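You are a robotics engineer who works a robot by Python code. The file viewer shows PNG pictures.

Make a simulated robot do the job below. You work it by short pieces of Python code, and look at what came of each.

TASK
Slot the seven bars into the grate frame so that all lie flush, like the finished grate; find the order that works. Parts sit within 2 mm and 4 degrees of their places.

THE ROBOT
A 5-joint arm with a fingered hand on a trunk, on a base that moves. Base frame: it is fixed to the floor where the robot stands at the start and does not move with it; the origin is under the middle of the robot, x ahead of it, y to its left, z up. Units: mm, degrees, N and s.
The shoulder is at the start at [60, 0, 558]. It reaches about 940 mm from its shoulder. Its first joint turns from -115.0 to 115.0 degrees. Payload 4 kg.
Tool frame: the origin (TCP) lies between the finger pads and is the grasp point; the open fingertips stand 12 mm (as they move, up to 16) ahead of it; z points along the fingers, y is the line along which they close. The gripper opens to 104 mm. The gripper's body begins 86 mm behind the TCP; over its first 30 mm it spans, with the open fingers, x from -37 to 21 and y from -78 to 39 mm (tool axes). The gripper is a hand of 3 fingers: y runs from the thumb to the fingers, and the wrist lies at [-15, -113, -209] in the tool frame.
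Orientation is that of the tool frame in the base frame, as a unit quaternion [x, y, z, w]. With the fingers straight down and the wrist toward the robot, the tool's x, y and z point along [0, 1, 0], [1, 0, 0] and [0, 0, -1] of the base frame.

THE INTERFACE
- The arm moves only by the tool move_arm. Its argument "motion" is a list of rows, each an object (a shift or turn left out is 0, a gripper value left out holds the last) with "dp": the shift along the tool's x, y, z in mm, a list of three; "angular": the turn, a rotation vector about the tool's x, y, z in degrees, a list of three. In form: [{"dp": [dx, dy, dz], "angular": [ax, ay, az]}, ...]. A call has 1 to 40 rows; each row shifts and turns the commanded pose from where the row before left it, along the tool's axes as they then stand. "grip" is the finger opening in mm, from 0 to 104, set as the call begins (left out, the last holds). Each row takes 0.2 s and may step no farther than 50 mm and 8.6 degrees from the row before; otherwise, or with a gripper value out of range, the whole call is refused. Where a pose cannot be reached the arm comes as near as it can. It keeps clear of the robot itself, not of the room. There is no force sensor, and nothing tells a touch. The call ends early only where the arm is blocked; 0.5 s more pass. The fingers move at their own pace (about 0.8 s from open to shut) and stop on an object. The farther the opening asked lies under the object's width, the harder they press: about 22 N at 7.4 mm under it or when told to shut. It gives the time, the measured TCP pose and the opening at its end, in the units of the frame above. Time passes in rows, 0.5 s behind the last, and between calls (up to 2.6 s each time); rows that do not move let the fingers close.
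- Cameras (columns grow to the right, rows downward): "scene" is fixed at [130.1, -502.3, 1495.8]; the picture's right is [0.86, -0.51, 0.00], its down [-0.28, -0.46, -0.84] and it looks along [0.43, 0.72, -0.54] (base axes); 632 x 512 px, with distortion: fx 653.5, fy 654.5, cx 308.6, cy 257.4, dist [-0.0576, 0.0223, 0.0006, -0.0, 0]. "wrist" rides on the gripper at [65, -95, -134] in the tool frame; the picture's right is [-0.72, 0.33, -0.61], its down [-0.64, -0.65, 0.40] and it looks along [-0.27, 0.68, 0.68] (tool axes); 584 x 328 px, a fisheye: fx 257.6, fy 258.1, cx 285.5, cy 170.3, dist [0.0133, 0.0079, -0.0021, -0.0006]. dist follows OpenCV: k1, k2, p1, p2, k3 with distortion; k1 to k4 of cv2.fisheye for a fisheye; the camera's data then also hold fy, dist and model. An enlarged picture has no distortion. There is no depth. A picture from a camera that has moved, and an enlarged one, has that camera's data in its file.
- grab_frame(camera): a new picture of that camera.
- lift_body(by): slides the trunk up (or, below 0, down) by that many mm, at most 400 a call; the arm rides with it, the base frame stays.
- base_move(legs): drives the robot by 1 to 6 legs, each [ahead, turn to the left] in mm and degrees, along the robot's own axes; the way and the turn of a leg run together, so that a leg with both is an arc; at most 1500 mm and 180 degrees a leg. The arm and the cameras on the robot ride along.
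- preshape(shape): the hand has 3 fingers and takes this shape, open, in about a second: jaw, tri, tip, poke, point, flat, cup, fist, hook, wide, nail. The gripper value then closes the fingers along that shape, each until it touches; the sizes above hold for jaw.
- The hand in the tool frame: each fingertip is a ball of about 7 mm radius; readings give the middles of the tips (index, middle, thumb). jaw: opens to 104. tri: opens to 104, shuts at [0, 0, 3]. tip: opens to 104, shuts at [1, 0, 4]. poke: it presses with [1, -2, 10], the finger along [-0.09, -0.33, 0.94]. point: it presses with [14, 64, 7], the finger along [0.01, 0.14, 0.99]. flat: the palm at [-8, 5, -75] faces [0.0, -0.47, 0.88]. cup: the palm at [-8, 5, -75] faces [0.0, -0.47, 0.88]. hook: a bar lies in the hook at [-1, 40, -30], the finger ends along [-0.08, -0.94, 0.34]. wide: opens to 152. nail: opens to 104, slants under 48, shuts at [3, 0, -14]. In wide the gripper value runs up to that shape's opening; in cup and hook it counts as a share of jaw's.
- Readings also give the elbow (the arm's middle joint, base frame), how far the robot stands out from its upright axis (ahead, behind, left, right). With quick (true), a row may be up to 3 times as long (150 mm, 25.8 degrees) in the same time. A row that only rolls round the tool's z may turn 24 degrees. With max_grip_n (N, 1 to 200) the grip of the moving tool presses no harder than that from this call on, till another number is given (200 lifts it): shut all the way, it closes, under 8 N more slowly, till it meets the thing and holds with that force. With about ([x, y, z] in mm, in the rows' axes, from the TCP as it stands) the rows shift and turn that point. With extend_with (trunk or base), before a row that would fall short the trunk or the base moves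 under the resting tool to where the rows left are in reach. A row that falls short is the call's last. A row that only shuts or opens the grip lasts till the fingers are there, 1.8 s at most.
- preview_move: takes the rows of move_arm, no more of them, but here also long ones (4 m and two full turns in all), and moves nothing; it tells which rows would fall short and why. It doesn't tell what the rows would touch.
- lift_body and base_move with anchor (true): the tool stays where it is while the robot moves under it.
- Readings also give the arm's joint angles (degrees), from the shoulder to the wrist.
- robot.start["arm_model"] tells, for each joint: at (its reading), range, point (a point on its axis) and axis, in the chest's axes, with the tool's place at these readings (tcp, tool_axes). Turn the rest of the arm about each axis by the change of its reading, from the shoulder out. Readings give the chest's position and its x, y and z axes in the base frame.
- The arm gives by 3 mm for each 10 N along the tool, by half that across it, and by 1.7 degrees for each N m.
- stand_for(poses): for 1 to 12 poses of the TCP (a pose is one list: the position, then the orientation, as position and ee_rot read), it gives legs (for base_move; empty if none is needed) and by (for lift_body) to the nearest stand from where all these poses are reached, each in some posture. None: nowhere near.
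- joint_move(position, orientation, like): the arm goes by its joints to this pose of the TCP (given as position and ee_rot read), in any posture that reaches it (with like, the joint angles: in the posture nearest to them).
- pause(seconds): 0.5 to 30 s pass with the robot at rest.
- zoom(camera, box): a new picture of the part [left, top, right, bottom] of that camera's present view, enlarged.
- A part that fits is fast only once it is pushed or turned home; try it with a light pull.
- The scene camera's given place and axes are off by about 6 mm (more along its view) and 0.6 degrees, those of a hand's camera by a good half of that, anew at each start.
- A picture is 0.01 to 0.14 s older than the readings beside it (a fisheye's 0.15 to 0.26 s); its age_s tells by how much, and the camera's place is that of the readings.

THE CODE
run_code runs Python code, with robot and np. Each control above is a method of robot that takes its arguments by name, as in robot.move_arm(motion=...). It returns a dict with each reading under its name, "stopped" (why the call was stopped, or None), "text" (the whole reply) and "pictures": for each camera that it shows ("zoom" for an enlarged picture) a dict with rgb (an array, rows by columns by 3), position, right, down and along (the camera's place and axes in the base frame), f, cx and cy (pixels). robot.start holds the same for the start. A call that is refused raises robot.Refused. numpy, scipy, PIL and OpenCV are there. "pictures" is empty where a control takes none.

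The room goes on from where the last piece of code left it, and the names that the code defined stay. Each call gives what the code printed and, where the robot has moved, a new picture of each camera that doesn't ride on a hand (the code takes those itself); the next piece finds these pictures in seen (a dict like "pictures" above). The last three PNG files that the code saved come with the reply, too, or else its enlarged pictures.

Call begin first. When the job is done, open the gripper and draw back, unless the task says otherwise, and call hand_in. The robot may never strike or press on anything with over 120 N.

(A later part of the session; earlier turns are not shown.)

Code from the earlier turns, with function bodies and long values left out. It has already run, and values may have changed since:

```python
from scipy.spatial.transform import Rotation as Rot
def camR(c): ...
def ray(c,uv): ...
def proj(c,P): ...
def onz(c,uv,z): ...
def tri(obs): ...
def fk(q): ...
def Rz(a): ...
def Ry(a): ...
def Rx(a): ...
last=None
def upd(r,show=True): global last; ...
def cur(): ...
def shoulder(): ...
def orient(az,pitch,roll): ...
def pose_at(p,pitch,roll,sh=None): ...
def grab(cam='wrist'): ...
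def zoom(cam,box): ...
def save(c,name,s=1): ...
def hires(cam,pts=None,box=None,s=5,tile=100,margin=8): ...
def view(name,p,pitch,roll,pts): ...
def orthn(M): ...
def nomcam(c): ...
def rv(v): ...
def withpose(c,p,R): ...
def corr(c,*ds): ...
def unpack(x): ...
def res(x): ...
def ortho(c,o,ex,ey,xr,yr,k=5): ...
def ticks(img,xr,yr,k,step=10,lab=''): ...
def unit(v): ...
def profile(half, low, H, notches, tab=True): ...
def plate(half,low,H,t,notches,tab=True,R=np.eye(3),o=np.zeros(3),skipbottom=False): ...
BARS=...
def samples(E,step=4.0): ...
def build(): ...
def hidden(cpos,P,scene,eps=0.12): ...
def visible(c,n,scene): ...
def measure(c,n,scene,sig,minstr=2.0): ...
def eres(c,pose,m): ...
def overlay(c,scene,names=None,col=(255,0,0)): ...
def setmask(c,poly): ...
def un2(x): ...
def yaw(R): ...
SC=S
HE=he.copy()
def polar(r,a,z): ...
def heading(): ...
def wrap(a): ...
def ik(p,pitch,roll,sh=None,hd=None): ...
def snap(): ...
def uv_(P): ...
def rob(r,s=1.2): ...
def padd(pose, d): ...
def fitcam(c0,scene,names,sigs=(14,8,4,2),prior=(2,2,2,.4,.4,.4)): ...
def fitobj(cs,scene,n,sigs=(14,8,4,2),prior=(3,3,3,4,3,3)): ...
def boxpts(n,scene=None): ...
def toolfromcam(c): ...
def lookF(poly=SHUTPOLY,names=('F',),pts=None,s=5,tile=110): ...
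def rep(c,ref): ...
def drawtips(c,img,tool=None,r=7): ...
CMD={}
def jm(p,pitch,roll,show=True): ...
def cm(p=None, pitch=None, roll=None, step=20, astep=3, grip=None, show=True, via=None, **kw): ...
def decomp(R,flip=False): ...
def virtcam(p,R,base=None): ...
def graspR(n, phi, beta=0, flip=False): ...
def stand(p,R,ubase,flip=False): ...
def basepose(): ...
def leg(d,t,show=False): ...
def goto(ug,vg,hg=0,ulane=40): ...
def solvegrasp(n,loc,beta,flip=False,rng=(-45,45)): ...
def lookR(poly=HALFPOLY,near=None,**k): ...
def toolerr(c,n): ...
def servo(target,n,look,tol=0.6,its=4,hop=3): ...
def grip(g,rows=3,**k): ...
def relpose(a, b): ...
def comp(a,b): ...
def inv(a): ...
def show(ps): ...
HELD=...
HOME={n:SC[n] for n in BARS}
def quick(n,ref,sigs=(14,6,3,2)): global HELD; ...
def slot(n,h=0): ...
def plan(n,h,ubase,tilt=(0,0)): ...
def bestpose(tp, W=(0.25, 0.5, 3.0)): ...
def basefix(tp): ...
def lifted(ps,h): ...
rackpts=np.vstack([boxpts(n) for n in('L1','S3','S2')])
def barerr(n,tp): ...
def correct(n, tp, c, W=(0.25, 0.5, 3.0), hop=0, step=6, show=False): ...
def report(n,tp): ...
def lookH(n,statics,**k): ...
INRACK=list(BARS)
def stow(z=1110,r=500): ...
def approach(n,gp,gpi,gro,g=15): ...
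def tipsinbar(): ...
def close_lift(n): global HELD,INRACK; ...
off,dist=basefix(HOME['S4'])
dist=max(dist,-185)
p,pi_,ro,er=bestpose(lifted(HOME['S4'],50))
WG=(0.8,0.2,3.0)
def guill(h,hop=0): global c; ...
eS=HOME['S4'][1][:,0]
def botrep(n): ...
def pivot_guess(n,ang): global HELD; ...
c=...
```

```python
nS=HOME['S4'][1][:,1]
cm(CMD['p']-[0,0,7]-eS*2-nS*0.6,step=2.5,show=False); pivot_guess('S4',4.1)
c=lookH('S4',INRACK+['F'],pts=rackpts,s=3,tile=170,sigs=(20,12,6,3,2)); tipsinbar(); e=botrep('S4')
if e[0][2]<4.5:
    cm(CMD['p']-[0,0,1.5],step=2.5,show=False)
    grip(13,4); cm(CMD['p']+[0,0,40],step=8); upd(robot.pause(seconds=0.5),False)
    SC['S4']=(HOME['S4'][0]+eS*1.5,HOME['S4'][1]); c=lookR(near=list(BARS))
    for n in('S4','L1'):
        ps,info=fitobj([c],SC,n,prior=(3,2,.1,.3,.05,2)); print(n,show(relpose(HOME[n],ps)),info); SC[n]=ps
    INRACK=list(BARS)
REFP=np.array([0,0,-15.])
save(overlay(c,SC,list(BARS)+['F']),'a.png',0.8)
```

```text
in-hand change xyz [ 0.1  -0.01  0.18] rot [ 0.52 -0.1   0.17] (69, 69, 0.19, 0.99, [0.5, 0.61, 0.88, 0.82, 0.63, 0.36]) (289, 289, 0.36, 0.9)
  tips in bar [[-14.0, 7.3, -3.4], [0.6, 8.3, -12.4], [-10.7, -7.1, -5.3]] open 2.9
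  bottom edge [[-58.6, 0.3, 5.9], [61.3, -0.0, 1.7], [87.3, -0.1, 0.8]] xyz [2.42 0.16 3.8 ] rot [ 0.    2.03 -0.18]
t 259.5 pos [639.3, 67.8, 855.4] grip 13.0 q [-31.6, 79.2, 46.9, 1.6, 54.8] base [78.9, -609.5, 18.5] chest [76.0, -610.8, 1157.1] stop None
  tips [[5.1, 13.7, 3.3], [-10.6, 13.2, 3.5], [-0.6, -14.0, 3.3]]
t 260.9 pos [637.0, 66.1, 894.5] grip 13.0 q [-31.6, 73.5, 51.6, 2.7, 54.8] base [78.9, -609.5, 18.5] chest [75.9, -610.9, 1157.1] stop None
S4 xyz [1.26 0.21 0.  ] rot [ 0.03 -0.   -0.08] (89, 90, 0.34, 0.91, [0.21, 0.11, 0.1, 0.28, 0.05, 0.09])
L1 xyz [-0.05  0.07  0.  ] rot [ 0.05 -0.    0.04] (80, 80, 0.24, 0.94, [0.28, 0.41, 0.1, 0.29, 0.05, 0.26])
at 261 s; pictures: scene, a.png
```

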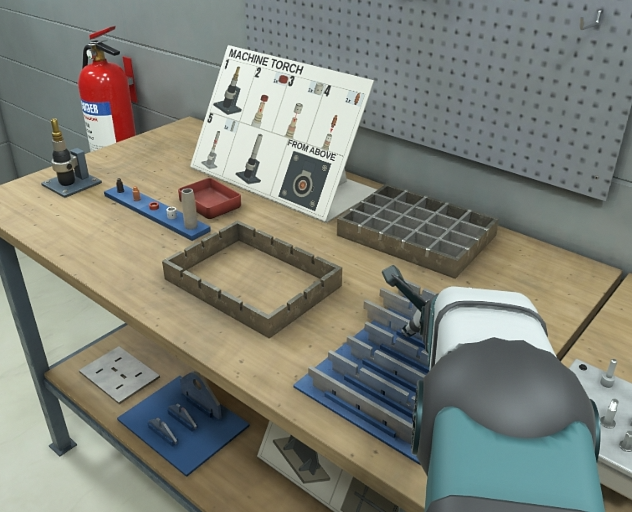

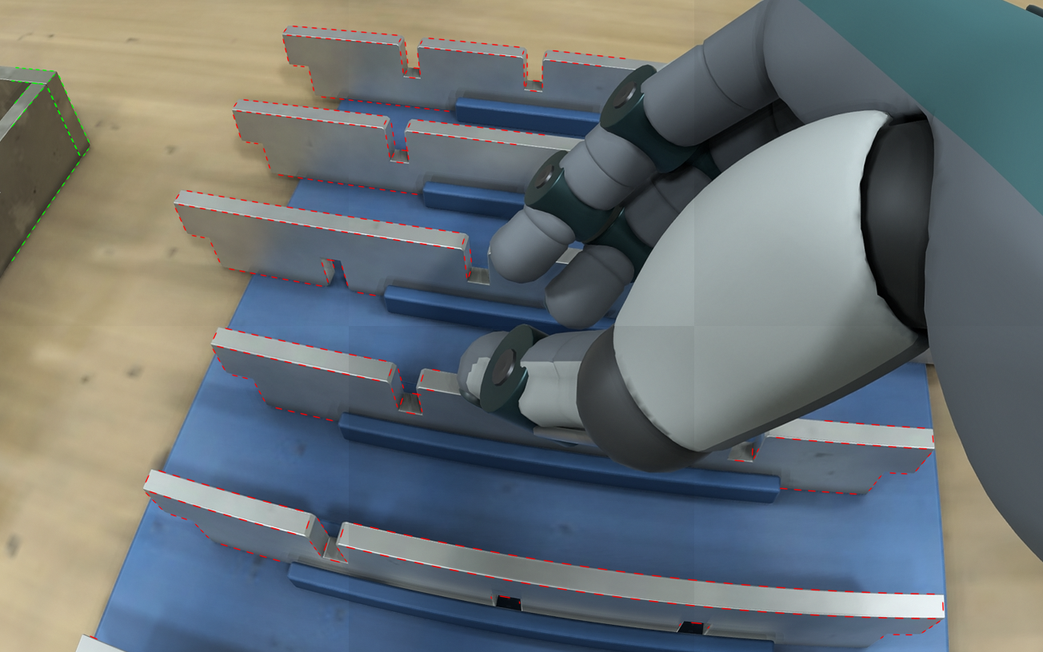

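```python
leg(60,0)
gp,gpi,gro=solvegrasp('S4',[-11.5,0.3,-4.6],4)
jm(gp+[0,0,45],gpi,gro)
def approach2(n,gp,gpi,gro,g=15):
    cm(gp+[0,0,20],grip=g,show=False); upd(robot.pause(seconds=0.5),False)
    c=lookR(); e=toolfromcam(c)[0]-CMD['p']; print('  hover err',toolerr(c,n),c['fit'])
    cm(gp-e,via=[gp-e+[0,0,16]],step=5,show=False)
    return servo(gp,n,lookR,tol=0.7,its=4)
c=approach2('S4',gp,gpi,gro)
HOME['S4']=SC['S4']; HELD=relpose(toolfromcam(c),SC['S4']); INRACK=[k for k in BARS if k!='S4']
def st(label):
    global c
    c=lookH('S4',INRACK+['F'],pts=rackpts,s=3,tile=170); print(label,show(relpose(HOME['S4'],SC['S4']))); tipsinbar()
grip(0,8,max_grip_n=4); st('4N')
grip(0,5,max_grip_n=8); st('8N')
grip(0,5,max_grip_n=14); st('14N')
save(drawtips(c,overlay(c,SC,list(BARS)+['F'])),'a.png',1)
```

```text
phi 35.3 az 33.6 pitch 128.0 roll 47.1 (array([-34.23,  76.75,  53.21,  -2.  ,  47.15]), np.True_) [array([-18.5,  10.1,  -3.7]), array([ -4.6,  10.6, -14.2]), array([-14.2, -11.1,  -7.1])]
t 263.7 pos [638.0, 71.4, 896.4] grip 13.0 q [-34.2, 64.9, 68.5, -5.5, 47.3] base [132.1, -593.7, 18.4] chest [133.2, -591.6, 1157.9] stop None
  hover err (array([-1.23, -0.62,  0.23]), array([-0.16,  0.12, -0.06])) (705, 708, 0.41, 0.93)
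  err in bar axes [-0.21  0.14  1.22] (754, 768, 0.43, 0.92)
  err in bar axes [ 1.09  0.17 -0.6 ] (752, 767, 0.41, 0.92)
  err in bar axes [-0.79  0.17  0.56] (754, 769, 0.42, 0.92)
  err in bar axes [0.49 0.21 0.31] (751, 764, 0.42, 0.93)
t 273.3 pos [639.7, 71.3, 851.7] grip 2.6 q [-34.1, 70.7, 65.1, -7.9, 47.3] base [132.1, -593.7, 18.4] chest [133.8, -591.6, 1158.7] stop None
  tips [[5.4, 9.6, 3.2], [-10.6, 10.6, 5.3], [0.3, -8.5, 2.6]]
  in-hand change xyz [0.35 0.86 0.12] rot [ 0.62 -0.23 -0.09] (74, 75, 0.2, 0.92, [0.46, 0.54, 0.72, 1.04, 0.54, 0.39]) (352, 352, 0.36, 0.94)
4N xyz [0.41 1.56 0.16] rot [ 0.72 -0.21 -0.1 ]
  tips in bar [[-17.2, 9.4, -3.4], [-5.4, 10.4, -14.4], [-13.5, -8.7, -6.7]] open 2.6
t 274.9 pos [639.9, 71.1, 851.3] grip 3.3 q [-34.1, 70.7, 65.0, -7.8, 47.2] base [132.1, -593.7, 18.4] chest [133.9, -591.5, 1158.7] stop None
  tips [[5.7, 8.7, 4.6], [-10.6, 10.6, 5.3], [0.4, -7.9, 3.6]]
  in-hand change xyz [-0.09 -0.05  0.5 ] rot [0.18 0.05 0.  ] (75, 76, 0.24, 0.93, [0.46, 0.54, 0.73, 1.03, 0.55, 0.39]) (346, 346, 0.32, 0.94)
8N xyz [0.58 1.62 0.19] rot [ 0.89 -0.22 -0.08]
  tips in bar [[-18.2, 8.6, -4.9], [-5.3, 10.4, -14.9], [-14.0, -8.1, -7.9]] open 3.3
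t 276.5 pos [640.0, 71.4, 851.4] grip 2.9 q [-34.1, 70.8, 65.0, -7.9, 47.2] base [132.1, -593.7, 18.4] chest [133.9, -591.5, 1158.7] stop None
  tips [[6.0, 7.8, 3.9], [-10.6, 10.6, 5.3], [-0.5, -7.0, 2.3]]
  in-hand change xyz [0.23 0.26 0.1 ] rot [-1.25 -0.08 -0.03] (74, 75, 0.18, 0.96, [0.47, 0.56, 0.76, 0.89, 0.57, 0.4]) (351, 352, 0.34, 0.93)
14N xyz [0.63 2.03 0.4 ] rot [-0.34 -0.24 -0.11]
  tips in bar [[-18.3, 7.5, -4.1], [-5.5, 10.4, -14.8], [-12.7, -7.4, -7.6]] open 2.9
at 277 s; pictures: scene, a.png
```

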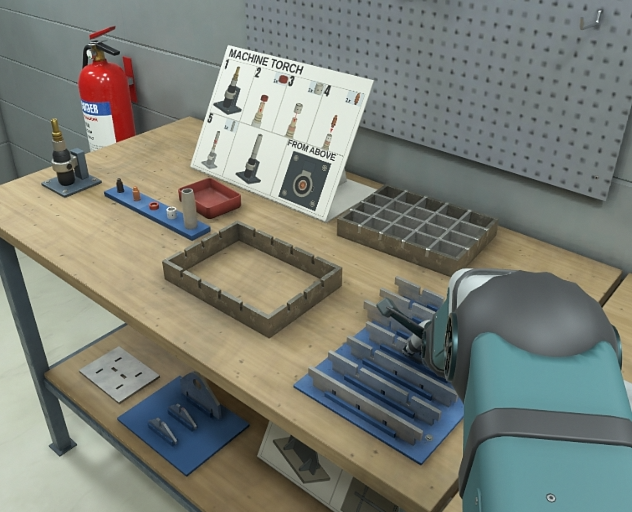

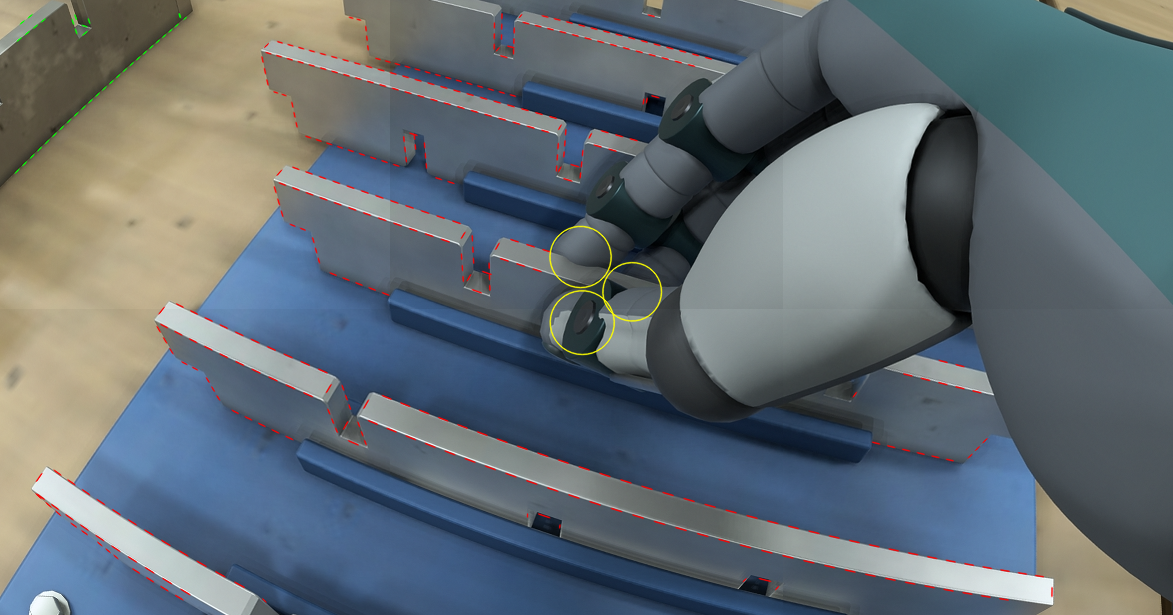

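```python
cm(CMD['p']+[0,0,4],step=2,show=False); st('up4')
upd(robot.pause(seconds=3),False); st('wait')
grip(0,5,max_grip_n=200); st('full')
upd(robot.pause(seconds=3),False); st('wait')
cw=corr(hires('wrist',box=[240,170,340,260],s=8,tile=100),HE,c['d']); save(cw,'a.png')
```

```text
in-hand change xyz [ 0.19 -0.14 -0.62] rot [0.33 1.48 0.34] (77, 77, 0.17, 0.97, [0.45, 0.54, 0.71, 0.76, 0.53, 0.38]) (350, 350, 0.37, 0.94)
up4 xyz [0.13 0.57 2.55] rot [-0.13  1.21  0.24]
  tips in bar [[-18.4, 7.7, -4.1], [-5.1, 7.7, -14.1], [-14.0, -7.8, -7.4]] open 2.9
  in-hand change xyz [ 0.08 -0.07 -0.08] rot [ 0.01  0.03 -0.36] (77, 78, 0.18, 0.97, [0.45, 0.55, 0.73, 0.75, 0.53, 0.38]) (351, 351, 0.34, 0.94)
wait xyz [0.25 0.86 2.51] rot [-0.13  1.26 -0.14]
  tips in bar [[-18.5, 7.7, -4.0], [-3.7, 7.9, -14.5], [-14.0, -7.8, -7.4]] open 2.9
t 283.2 pos [639.5, 71.0, 854.2] grip 0.6 q [-34.1, 70.3, 65.3, -7.6, 47.4] base [132.1, -593.7, 18.5] chest [133.5, -591.5, 1158.7] stop None
  tips [[13.2, 4.1, 2.7], [-12.2, 7.1, 4.1], [0.3, -9.0, 2.6]]
  in-hand change xyz [-1.24 -2.47 -0.54] rot [6.21 0.07 0.08] (84, 84, 0.25, 0.83, [0.5, 0.6, 0.81, 1.05, 0.57, 0.36]) (337, 340, 0.36, 0.93)
full xyz [-0.18 -1.36  2.11] rot [ 6.01  1.3  -0.23]
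  tips in bar [[-13.4, 7.8, -5.9], [-2.3, 7.9, -14.8], [-11.1, -6.5, -5.9]] open 1.3
  in-hand change xyz [ 1.24  1.95 -0.19] rot [-6.81 -0.46 -0.33] (80, 81, 0.2, 0.96, [0.44, 0.45, 0.75, 0.76, 0.57, 0.36]) (343, 343, 0.34, 0.94)
wait xyz [0.11 0.69 2.04] rot [-0.68  0.87 -0.37]
  tips in bar [[-16.9, 7.9, -4.5], [-3.7, 7.6, -13.8], [-13.8, -6.8, -7.3]] open 0.4
at 287 s; pictures: scene, a.png
```

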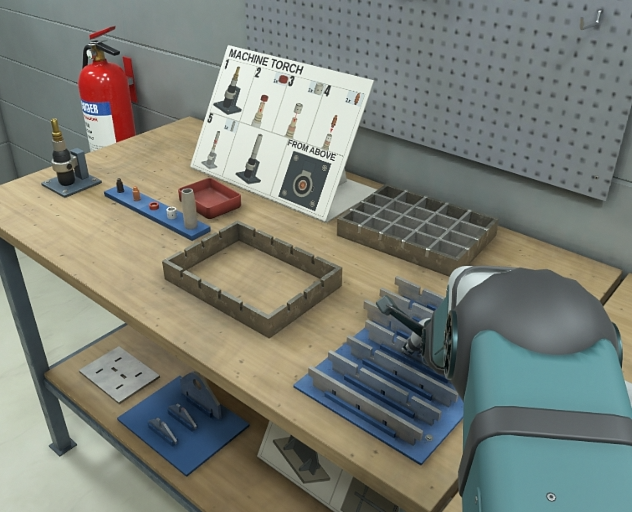

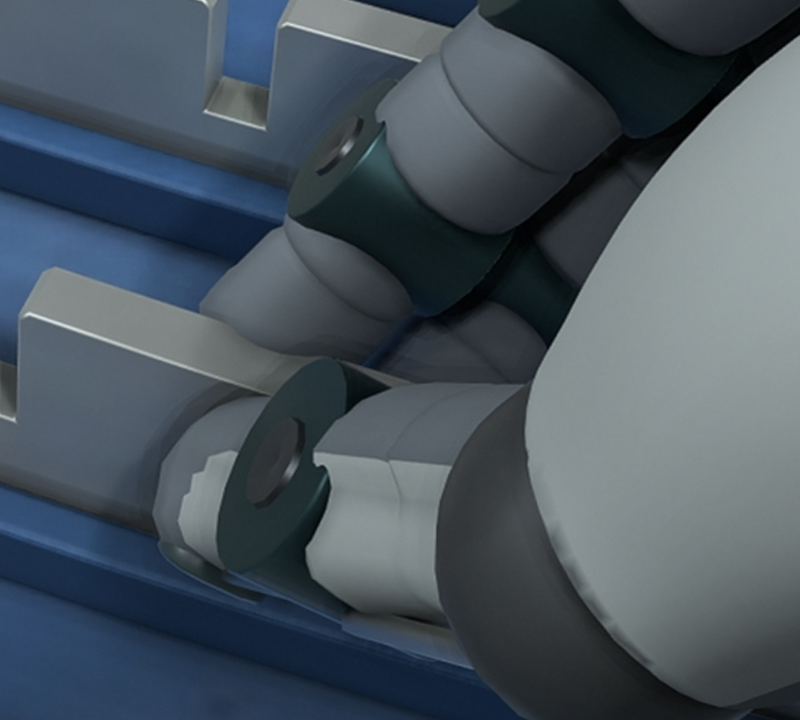

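```python
cm(CMD['p']-[0,0,3],step=2,show=False)
grip(15,4)
upd(robot.pause(seconds=0.5),False)
SC['S4']=HOME['S4']; c=lookR(near=list(BARS))
ps,info=fitobj([c],SC,'S4',prior=(3,2,.1,.3,.05,2)); print(show(relpose(HOME['S4'],ps)),info); SC['S4']=HOME['S4']=ps
gp,gpi,gro=solvegrasp('S4',[-10.8,0.3,-4.6],4)
c=servo(gp,'S4',lookR,tol=0.7,its=5)
HELD=relpose(toolfromcam(c),SC['S4'])
grip(0,8,max_grip_n=5); grip(0,5,max_grip_n=13); st('13N')
cm(CMD['p']+[0,0,4.5],step=2,show=False); upd(robot.pause(seconds=1.5),False); st('up4')
cm(CMD['p']+[0,0,9],step=3,show=False); st('up13')
H00=HELD
for i in range(5):
    upd(robot.pause(seconds=6),False); c=quick('S4',H00,sigs=(20,10,5,2))
    if np.linalg.norm(Rot.from_matrix(H00[1].T@HELD[1]).as_rotvec(degrees=True))>2.5: break
tipsinbar(); plan('S4',0,140)
save(drawtips(c,overlay(c,SC,['S4'])),'a.png')
```

```text
t 289.3 pos [638.9, 72.0, 852.3] grip 15.5 q [-34.2, 70.6, 65.0, -7.7, 47.3] base [132.1, -593.7, 18.4] chest [133.6, -591.6, 1158.7] stop None
  tips [[5.8, 13.8, 3.9], [-10.9, 15.0, 3.8], [-0.5, -14.2, 3.1]]
xyz [-0.3  -0.22 -0.  ] rot [ 0.03 -0.    0.07] (75, 76, 0.29, 0.85, [0.22, 0.13, 0.1, 0.28, 0.05, 0.1])
phi 35.2 az 33.6 pitch 128.0 roll 47.0 (array([-34.22,  76.83,  53.18,  -2.02,  47.02]), np.True_) [array([-17.8,  10.1,  -3.7]), array([ -3.9,  10.6, -14.2]), array([-13.4, -11.1,  -7.1])]
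  err in bar axes [-0.62  0.59  1.41] (670, 685, 0.42, 0.93)
  err in bar axes [ 0.55 -0.93 -0.23] (685, 700, 0.42, 0.93)
  err in bar axes [-0.58  0.29  0.33] (681, 696, 0.44, 0.93)
t 294.9 pos [639.0, 71.8, 850.6] grip 0.8 q [-34.2, 70.7, 65.0, -7.8, 47.3] base [132.1, -593.7, 18.4] chest [133.8, -591.7, 1158.7] stop None
  tips [[5.7, 7.6, 5.4], [-11.0, 10.4, 5.1], [0.6, -8.6, 2.4]]
t 296.0 pos [639.2, 71.9, 850.3] grip 1.6 q [-34.2, 70.8, 64.9, -7.8, 47.3] base [132.1, -593.7, 18.5] chest [133.9, -591.5, 1158.7] stop None
  tips [[4.7, 7.8, 3.3], [-11.3, 9.9, 4.5], [0.2, -7.8, 2.7]]
  in-hand change xyz [0.01 0.88 0.35] rot [ 0.48 -0.25 -0.15] (74, 75, 0.21, 0.95, [0.46, 0.54, 0.72, 1.06, 0.55, 0.4]) (336, 336, 0.35, 0.94)
13N xyz [0.25 1.79 0.2 ] rot [ 0.58 -0.24 -0.19]
  tips in bar [[-16.8, 7.7, -4.1], [-4.4, 9.7, -14.3], [-13.5, -8.0, -7.0]] open 1.6
  in-hand change xyz [ 0.23  0.07 -0.25] rot [0.72 0.18 0.04] (75, 76, 0.16, 0.93, [0.46, 0.54, 0.74, 0.93, 0.56, 0.39]) (344, 344, 0.32, 0.95)
up4 xyz [0.93 1.67 0.52] rot [ 1.19 -0.12 -0.16]
  tips in bar [[-19.3, 6.5, -3.2], [-5.1, 9.3, -14.4], [-13.7, -8.1, -6.7]] open 1.3
  in-hand change xyz [-0.42 -0.73 -0.96] rot [1.16 5.65 0.47] (96, 97, 0.18, 0.98, [0.44, 0.43, 0.59, 0.53, 0.51, 0.33]) (317, 318, 0.37, 0.94)
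up13 xyz [ 0.99  0.13 11.24] rot [2.34 5.58 0.35]
  tips in bar [[-18.5, 7.3, -4.3], [-2.7, 8.3, -13.2], [-13.7, -7.2, -6.8]] open 1.3
306.7 xyz [ 1.06  0.01 -0.62] rot [-0.68  1.07 -0.39] (0.17, 0.96) [[4.9, 7.0, 3.6], [-11.1, 8.3, 3.9], [0.3, -7.9, 3.2]] 2.8
312.7 xyz [ 1.05  0.2  -0.68] rot [-0.77  1.11  0.  ] (0.16, 0.98) [[4.9, 7.0, 3.6], [-11.1, 8.3, 3.9], [0.3, -7.9, 3.2]] 2.0
318.7 xyz [ 0.7   0.58 -0.75] rot [-1.85  1.13  0.23] (0.15, 0.96) [[6.0, 6.1, 4.0], [-10.6, 9.2, 4.1], [0.3, -7.9, 3.2]] 1.4
324.7 xyz [ 0.3   0.11 -0.38] rot [-1.41  1.48  0.38] (0.12, 0.97) [[7.1, 6.8, 3.6], [-11.1, 7.6, 3.5], [0.3, -8.8, 3.2]] 2.2
330.7 xyz [ 0.43 -0.08 -0.33] rot [-1.14  1.46  0.41] (0.15, 0.97) [[7.1, 6.8, 3.6], [-11.1, 7.6, 3.5], [0.3, -8.8, 3.2]] 2.6
  tips in bar [[-18.7, 7.7, -4.0], [-2.6, 8.0, -12.5], [-13.4, -8.1, -7.4]] open 2.6
stand u 140 v 895.2 az -61.30 pitch 132.8 roll 40.3 [61.3  93.43 14.43 24.92 40.32] True reach 692
at 331 s; pictures: scene, a.png
```

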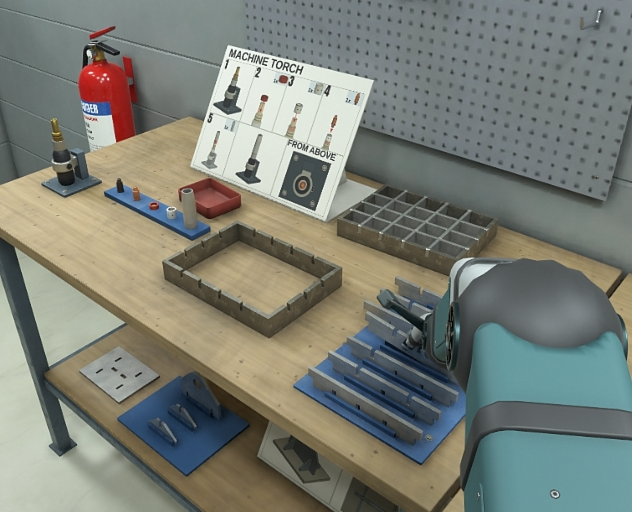

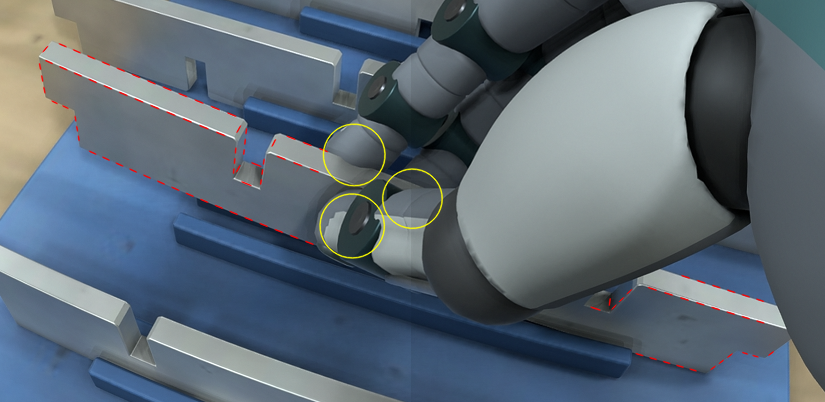

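```python
st('now'); e=botrep('S4')
h=e[0][2]
cm(CMD['p']-[0,0,h-1.0]-eS*2.5,step=2.5,show=False); pivot_guess('S4',6.0); st('levelled'); botrep('S4')
cm(CMD['p']+[0,0,18],step=3,show=False); st('up'); botrep('S4')
H00=HELD
for i in range(5):
    upd(robot.pause(seconds=5),False); c=quick('S4',H00,sigs=(20,10,5,2))
    if np.linalg.norm(Rot.from_matrix(H00[1].T@HELD[1]).as_rotvec(degrees=True))>4: break
tipsinbar(); plan('S4',0,140)
save(drawtips(c,overlay(c,SC,['S4'])),'a.png')
```

```text
in-hand change xyz [ 0.01 -0.    0.03] rot [0.01 0.05 0.05] (99, 99, 0.15, 0.96, [0.38, 0.43, 0.61, 0.53, 0.5, 0.34]) (320, 320, 0.34, 0.93)
now xyz [ 1.26  0.36 10.92] rot [1.21 7.08 0.89]
  tips in bar [[-18.7, 7.7, -4.0], [-2.6, 8.0, -12.5], [-13.4, -8.1, -7.5]] open 2.6
  bottom edge [[-62.0, -0.0, 18.5], [57.1, 2.0, 3.8], [82.9, 2.4, 0.6]] xyz [ 1.26  0.36 10.92] rot [1.21 7.08 0.89]
  in-hand change xyz [ 0.21 -0.21  0.11] rot [ 0.23  0.44 -0.55] (79, 80, 0.17, 0.99, [0.44, 0.52, 0.74, 0.72, 0.53, 0.36]) (325, 326, 0.36, 0.94)
levelled xyz [-1.77  0.85  2.85] rot [1.5  1.52 0.38]
  tips in bar [[-18.6, 7.8, -3.7], [-3.4, 8.1, -13.8], [-13.5, -8.0, -7.6]] open 2.7
  bottom edge [[-62.5, 1.2, 4.5], [57.4, 2.1, 1.3], [83.4, 2.2, 0.6]] xyz [-1.77  0.85  2.85] rot [1.5  1.52 0.38]
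  in-hand change xyz [ 0.78 -0.24  1.94] rot [-7.48  3.61 -0.58] (94, 104, 1.2, 0.59, [0.45, 0.92, 1.3, 0.84, 0.74, 0.55]) (286, 289, 0.32, 0.89)
up xyz [-1.15  0.55 22.57] rot [-6.05  5.21 -0.07]
  tips in bar [[-18.8, 8.7, -6.1], [-3.3, 10.3, -14.7], [-13.5, -6.5, -11.4]] open 2.4
  bottom edge [[-63.6, -2.2, 28.3], [55.9, -3.0, 17.4], [81.8, -3.1, 15.1]] xyz [-1.15  0.55 22.57] rot [-6.05  5.21 -0.07]
340.0 xyz [-0.25  1.51 -1.6 ] rot [-1.    0.79  0.61] (1.22, 0.63) [[6.7, 6.9, 3.7], [-11.1, 7.6, 3.5], [0.3, -8.8, 3.2]] 2.4
345.0 xyz [-0.29  2.12 -2.22] rot [-1.45  1.03  0.86] (1.07, 0.65) [[6.7, 6.9, 3.7], [-11.1, 7.6, 3.5], [0.3, -8.8, 3.2]] 2.4
350.0 xyz [ 0.2   1.1  -4.14] rot [6.72 3.29 0.79] (0.09, 0.98) [[6.5, 7.6, 4.0], [-10.3, 7.9, 2.6], [-0.3, -8.9, 3.1]] 3.5
  tips in bar [[-18.6, 8.2, -4.2], [-3.0, 8.2, -10.6], [-12.8, -8.4, -7.3]] open 3.5
stand u 140 v 915.9 az -61.90 pitch 133.1 roll 38.4 [ 61.9  100.34   0.    32.73  38.36] False reach 711
at 350 s; pictures: scene, a.png
```

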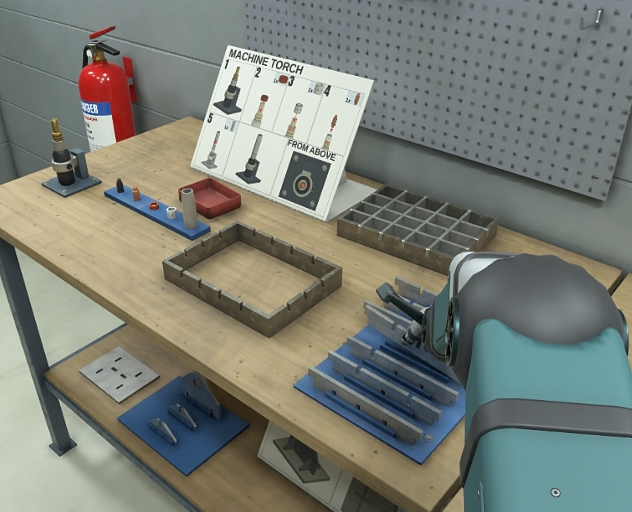

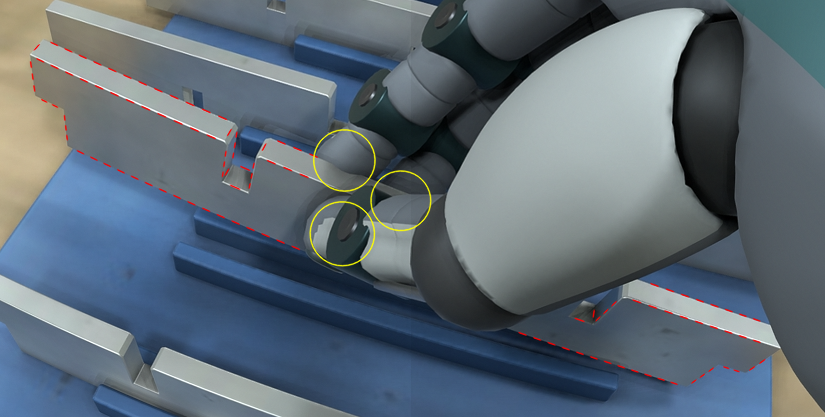

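```python
_fitobj=fitobj
def score(cs,scene,n):
    s=0
    for c in cs:
        m=measure(c,n,scene,2)
        if m is not None and len(m['P']): s+=(np.exp(-(m['d']/1.0)**2)).sum()/max(m['nvis'],1)
    return s/len(cs)
def fitobj(cs,scene,n,sigs=(14,8,4,2),prior=(3,3,3,4,3,3),good=0.75):
    ps,info=_fitobj(cs,scene,n,(8,4,2),prior); sc_=dict(scene); sc_[n]=ps; best=(score(cs,sc_,n),ps,info)
    if best[0]<good:
        ps,info=_fitobj(cs,scene,n,sigs,prior); sc_[n]=ps; s=score(cs,sc_,n)
        if s>best[0]: best=(s,ps,info)
    if best[0]<good and prior[2]>1:
        g=inv(scene[n])[0]+inv(scene[n])[1]@toolfromcam(cs[0])[0]-[0,0,3]
        starts=sorted([(ay,az) for ay in(-9,-6,-3,0,3,6,9) for az in(-6,-3,0,3,6)],key=lambda a:abs(a[0])+1.3*abs(a[1]))[1:]
        for ay,az in starts:
            Rr=Ry(ay)@Rz(az); sc_[n]=comp(scene[n],(g-Rr@g,Rr))
            ps,info=_fitobj(cs,sc_,n,(12,6,3,2),prior); sc_[n]=ps; s=score(cs,sc_,n)
            if s>best[0]: best=(s,ps,info)
            if best[0]>good+0.05: break
    return best[1],best[2][:4]+(round(best[0],2),)
H00=HELD
st('now'); botrep('S4')
for i in range(5):
    upd(robot.pause(seconds=4),False); c=quick('S4',H00,sigs=(20,10,5,2))
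    if np.linalg.norm(Rot.from_matrix(H00[1].T@HELD[1]).as_rotvec(degrees=True))>3: break
st('now'); botrep('S4'); plan('S4',0,140); plan('S4',0,150); plan('S4',0,150,(-2,1))
save(drawtips(c,overlay(c,SC,['S4'])),'a.png')
```

```text
in-hand change xyz [ 0.13 -0.06  0.05] rot [0.13 0.15 0.07] (110, 110, 0.11, 0.97, np.float64(0.89)) (278, 279, 0.29, 0.92)
now xyz [-1.16  1.2  18.47] rot [0.84 8.65 0.3 ]
  tips in bar [[-18.7, 8.3, -4.4], [-3.1, 8.2, -10.7], [-12.9, -8.3, -7.4]] open 3.5
  bottom edge [[-65.0, 1.3, 27.8], [53.6, 2.0, 9.8], [79.3, 2.2, 5.9]] xyz [-1.16  1.2  18.47] rot [0.84 8.65 0.3 ]
354.5 xyz [ 0.22  0.12 -0.49] rot [-0.32  1.62  0.11] (0.11, 0.97) [[6.5, 7.6, 4.0], [-11.0, 7.8, 3.6], [-0.3, -8.9, 3.1]] 2.4
358.5 xyz [ 1.02  0.21 -0.67] rot [-0.42  1.37  0.07] (0.11, 0.97) [[5.5, 6.9, 3.7], [-10.5, 9.2, 3.9], [-1.2, -8.4, 1.7]] 3.2
362.5 xyz [ 0.63  0.1  -0.45] rot [ 0.08  1.91 -0.13] (0.11, 0.98) [[6.1, 7.0, 3.7], [-10.5, 9.2, 3.9], [0.2, -8.1, 1.8]] 3.5
366.5 xyz [ 0.23  0.46 -0.81] rot [-0.88  2.76 -0.03] (0.12, 0.97) [[6.1, 7.0, 3.7], [-11.3, 8.4, 5.2], [1.6, -8.2, 2.3]] 2.2
370.5 xyz [ 0.42  0.39 -0.82] rot [-0.61  2.74 -0.01] (0.12, 0.97) [[6.1, 7.0, 3.7], [-10.7, 9.2, 3.3], [-0.1, -8.3, 1.8]] 2.8
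  in-hand change xyz [ 0.01 -0.01  0.03] rot [0.02 0.03 0.03] (108, 108, 0.13, 0.96, np.float64(0.89)) (273, 273, 0.29, 0.93)
now xyz [-1.07  1.63 17.51] rot [ 0.12 11.29  0.3 ]
  tips in bar [[-18.4, 7.3, -4.2], [-2.8, 9.2, -10.6], [-12.6, -8.2, -5.9]] open 2.8
  bottom edge [[-65.8, 1.3, 29.8], [51.9, 2.0, 6.3], [77.4, 2.1, 1.3]] xyz [-1.07  1.63 17.51] rot [ 0.12 11.29  0.3 ]
stand u 140 v 1010.8 az -64.52 pitch 133.8 roll 34.6 [64.52 98.96  0.   34.8  34.58] False reach 796
stand u 150 v 989.8 az -64.52 pitch 133.8 roll 34.6 [64.52 99.23  0.   34.53 34.58] False reach 773
stand u 150 v 927.9 az -62.80 pitch 135.1 roll 37.1 [62.8  99.65  0.   35.48 37.05] False reach 722
at 371 s; pictures: scene, a.png
```

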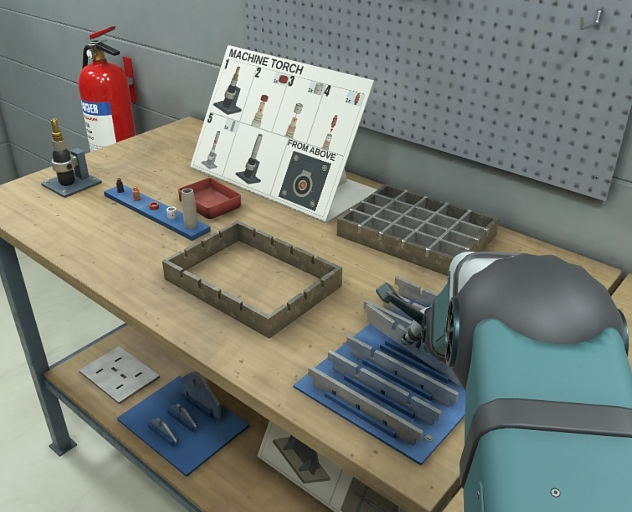

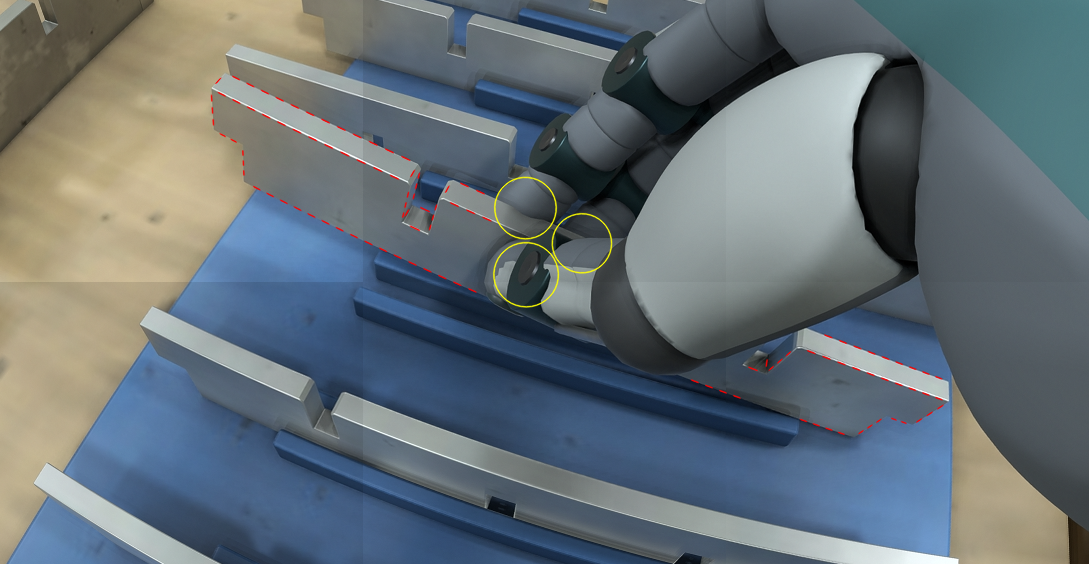

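```python
cm(CMD['p']-[0,0,9]-eS*0.5-nS*1.0,step=2.5,show=False); pivot_guess('S4',5.0); st('mid'); botrep('S4')
cm(CMD['p']-[0,0,8]-eS*0.5,step=2.5,show=False); pivot_guess('S4',4.6); st('low'); e=botrep('S4')
if e[0][2]<5:
    grip(15,4); cm(CMD['p']+[0,0,22],step=6,show=False); upd(robot.pause(seconds=0.5),False)
    SC['S4']=(HOME['S4'][0]+eS*(e[0][0]-1)+nS*0.7,HOME['S4'][1]); c=lookR(near=list(BARS))
    ps,info=fitobj([c],SC,'S4',prior=(3,2,.1,.3,.05,2)); print(show(relpose(HOME['S4'],ps)),info); SC['S4']=HOME['S4']=ps
save(overlay(c,SC,list(BARS)),'a.png',0.8)
```

```text
in-hand change xyz [-0.04  0.05  0.08] rot [0.3  0.2  0.23] (96, 96, 0.15, 0.97, np.float64(0.85)) (308, 308, 0.37, 0.92)
mid xyz [-2.09  1.07 10.06] rot [0.4  6.46 0.6 ]
  tips in bar [[-18.9, 7.6, -3.4], [-3.7, 9.6, -12.3], [-14.1, -7.5, -6.2]] open 1.3
  bottom edge [[-65.1, 0.6, 17.0], [54.2, 1.9, 3.5], [80.0, 2.2, 0.6]] xyz [-2.09  1.07 10.06] rot [0.4  6.46 0.6 ]
  in-hand change xyz [-0.55 -0.48  0.35] rot [ 1.48  0.61 -0.81] (85, 85, 0.15, 0.96, np.float64(0.84)) (327, 328, 0.36, 0.94)
low xyz [-3.14  1.09  3.78] rot [ 1.95  2.19 -0.07]
  tips in bar [[-19.5, 7.5, -4.0], [-3.3, 8.4, -14.3], [-13.4, -7.4, -6.5]] open 1.8
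  bottom edge [[-64.2, 2.1, 6.1], [55.7, 2.1, 1.5], [81.7, 2.1, 0.5]] xyz [-3.14  1.09  3.78] rot [ 1.95  2.19 -0.07]
t 375.9 pos [637.3, 74.4, 854.3] grip 15.2 q [-34.4, 70.5, 64.7, -6.9, 47.2] base [132.1, -593.7, 18.4] chest [133.6, -591.6, 1158.7] stop None
  tips [[6.5, 14.9, 3.7], [-10.8, 13.4, 4.0], [-0.3, -14.7, 3.3]]
xyz [-3.16  0.95  0.01] rot [ 0.03 -0.    0.88] (96, 98, 0.35, 0.89, np.float64(0.68))
at 378 s; pictures: scene, a.png
```

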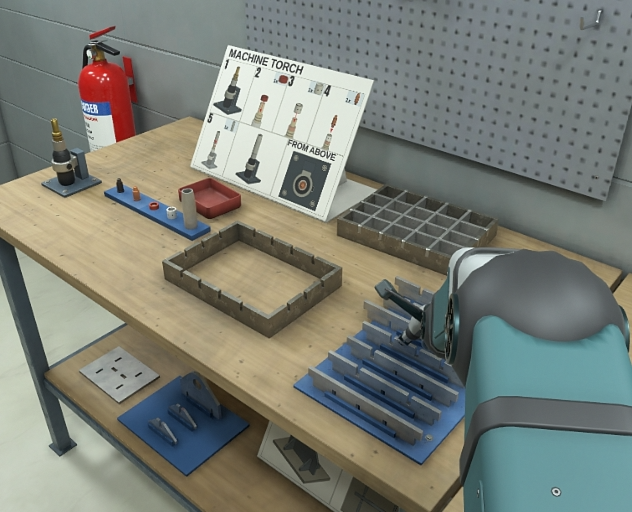

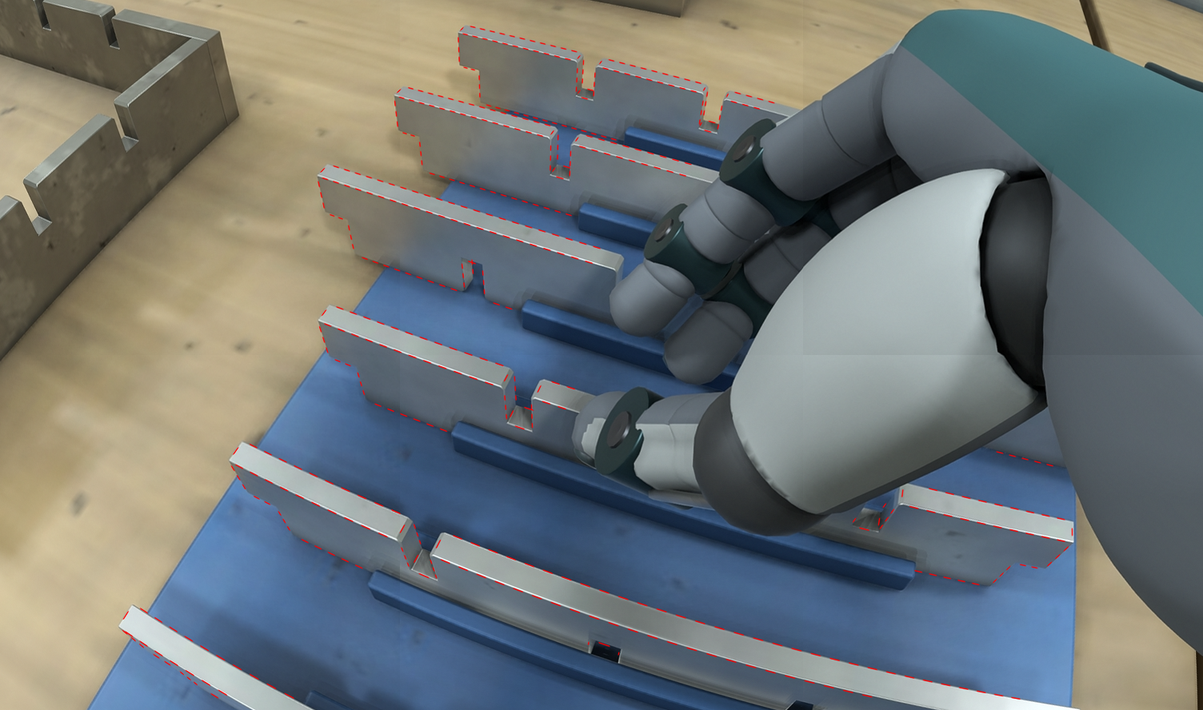

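```python
cm(CMD['p']+[0,0,25],step=8,show=False)
leg(25,0)
gp,gpi,gro=solvegrasp('S4',[-1.6,0.5,-4.6],3)
jm(gp+[0,0,45],gpi,gro,False)
c=approach2('S4',gp,gpi,gro)
HELD=relpose(toolfromcam(c),SC['S4'])
grip(0,8,max_grip_n=5); grip(0,5,max_grip_n=13); st('13N')
cm(CMD['p']+[0,0,5.5],step=2,show=False); upd(robot.pause(seconds=1.5),False); st('up5')
cm(CMD['p']+[0,0,9],step=3,show=False); st('up14')
H00=HELD
for i in range(5):
    upd(robot.pause(seconds=6),False); c=quick('S4',H00,sigs=(20,10,5,2))
    if np.linalg.norm(Rot.from_matrix(H00[1].T@HELD[1]).as_rotvec(degrees=True))>2.5: break
st('end'); plan('S4',0,140)
save(drawtips(c,overlay(c,SC,['S4'])),'a.png')
```

```text
phi 33.5 az 34.2 pitch 129.6 roll 45.7 (array([-34.85,  73.59,  58.91,  -2.89,  45.73]), np.True_) [array([-8.7, 10.2, -4.1]), array([  5.5,  10.7, -14.2]), array([ -4.1, -10.9,  -7.1])]
  hover err (array([-0.44,  0.45,  0.7 ]), array([-0.05,  0.12, -0.09])) (628, 638, 0.4, 0.93)
  err in bar axes [0.24 0.49 0.55] (672, 693, 0.41, 0.93)
t 386.3 pos [642.5, 65.5, 850.8] grip 4.1 q [-34.8, 67.1, 71.9, -9.6, 45.9] base [155.1, -583.9, 18.4] chest [156.1, -585.4, 1157.2] stop None
  tips [[5.8, 8.3, 4.3], [-11.0, 10.6, 4.3], [-0.3, -8.9, 2.4]]
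t 387.4 pos [642.0, 65.0, 852.0] grip 4.1 q [-34.8, 67.2, 71.8, -9.6, 45.8] base [155.1, -583.9, 18.4] chest [156.1, -585.4, 1157.2] stop None
  tips [[5.1, 8.9, 4.4], [-11.0, 8.5, 3.7], [0.6, -8.4, 2.2]]
  in-hand change xyz [0.27 1.35 0.57] rot [-2.32 -0.12 -0.94] (86, 86, 0.14, 0.93, np.float64(0.87)) (370, 370, 0.35, 0.92)
13N xyz [0.59 1.97 0.48] rot [-2.26 -0.08 -0.94]
  tips in bar [[-8.2, 8.8, -4.7], [5.6, 8.9, -13.1], [-3.5, -8.4, -6.8]] open 4.1
  in-hand change xyz [ 0.03 -0.7  -1.09] rot [ 2.56 -0.27  0.6 ] (88, 88, 0.15, 0.98, np.float64(0.89)) (371, 371, 0.35, 0.92)
up5 xyz [0.61 0.29 4.15] rot [ 0.22 -0.36 -0.32]
  tips in bar [[-9.0, 7.7, -3.7], [5.6, 8.2, -12.1], [-3.8, -8.9, -6.3]] open 2.1
  in-hand change xyz [0.05 0.02 0.02] rot [-0.04  0.12  0.14] (104, 104, 0.16, 0.97, np.float64(0.9)) (349, 350, 0.31, 0.92)
up14 xyz [ 0.09  0.29 13.87] rot [ 0.21 -0.23 -0.17]
  tips in bar [[-9.1, 7.7, -3.7], [5.6, 8.2, -12.1], [-3.8, -8.9, -6.3]] open 2.4
398.3 xyz [-0.06  0.02  0.19] rot [-0.64  0.13 -0.27] (0.12, 0.97) [[6.0, 7.1, 4.6], [-10.8, 7.7, 3.4], [0.2, -9.4, 3.0]] 2.4
404.3 xyz [-0.16 -0.08  0.25] rot [-0.84  0.1  -0.89] (0.12, 0.97) [[6.0, 7.1, 4.6], [-10.8, 7.7, 3.4], [0.2, -9.4, 3.0]] 2.4
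410.3 xyz [-0.18 -0.09  0.26] rot [-0.83  0.08 -0.91] (0.13, 0.96) [[6.0, 7.1, 4.6], [-10.8, 7.7, 3.4], [0.2, -9.4, 3.0]] 2.4
416.3 xyz [-0.13 -0.13  0.19] rot [-0.67  0.1  -0.75] (0.13, 0.97) [[6.0, 7.1, 4.6], [-10.8, 7.7, 3.4], [0.2, -9.4, 3.0]] 2.5
422.3 xyz [-0.12 -0.14  0.2 ] rot [-0.66  0.11 -0.77] (0.13, 0.96) [[6.0, 7.1, 4.6], [-10.8, 7.7, 3.4], [0.2, -9.4, 3.0]] 2.5
  in-hand change xyz [-0.03  0.03  0.01] rot [0.01 0.01 0.01] (105, 105, 0.14, 0.96, np.float64(0.9)) (352, 352, 0.35, 0.91)
end xyz [ 0.17 -0.27 14.05] rot [-0.46 -0.11 -0.93]
  tips in bar [[-9.0, 7.7, -3.9], [5.6, 8.5, -12.2], [-3.5, -8.8, -6.6]] open 2.5
stand u 140 v 720.6 az -55.15 pitch 129.2 roll 45.8 [ 55.15  64.42  79.53 -14.77  45.81] True reach 537
at 423 s; pictures: scene, a.png
```

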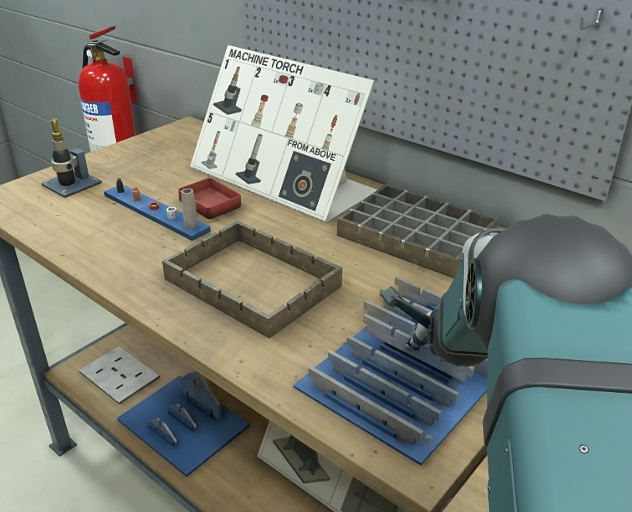

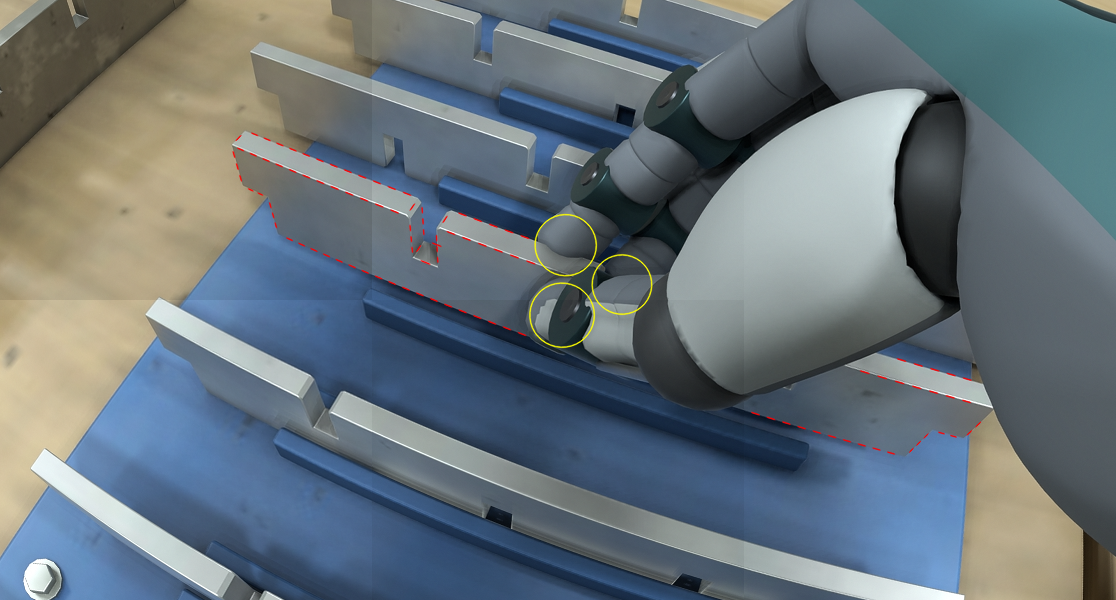

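```python
v,_,_,_=plan('S4',0,100)
H00=HELD
stow(1090,480); upd(robot.pause(seconds=0.5),False); c=quick('S4',H00)
goto(100,v,0,ulane=20)
upd(robot.pause(seconds=0.5),False); c=quick('S4',H00); tipsinbar()
print(basefix(slot('S4')),bestpose(slot('S4',100)))
save(overlay(c,SC,['S4']),'a.png')
```

```text
stand u 100 v 778.1 az -55.15 pitch 129.2 roll 45.8 [55.15 72.75 60.03 -3.59 45.81] True reach 604
431.0 xyz [ 0.25 -0.3   0.05] rot [0.31 0.49 0.53] (0.17, 0.99) [[6.0, 7.1, 4.6], [-10.8, 7.7, 3.4], [-0.3, -9.6, 1.5]] 2.9
  lane [-19.7 777.6  88.8]
base at [101.1 776.5   0.4]
448.2 xyz [-0.34 -0.07 -0.43] rot [ 0.61  1.3  -0.92] (0.28, 0.99) [[6.0, 7.1, 4.6], [-12.1, 5.6, 3.9], [-0.6, -8.9, 3.2]] 1.2
  tips in bar [[-8.7, 7.6, -3.7], [6.9, 6.5, -12.9], [-2.3, -8.3, -6.7]] open 1.2
(np.float64(-5.0585374873864435), np.float64(-6.157989576515314)) (array([533.62, 367.44, 957.54]), np.float64(130.119439892482), np.float64(44.304822833286764), array([ 0.48, -0.18, -0.01]))
at 448 s; pictures: scene, a.png
```

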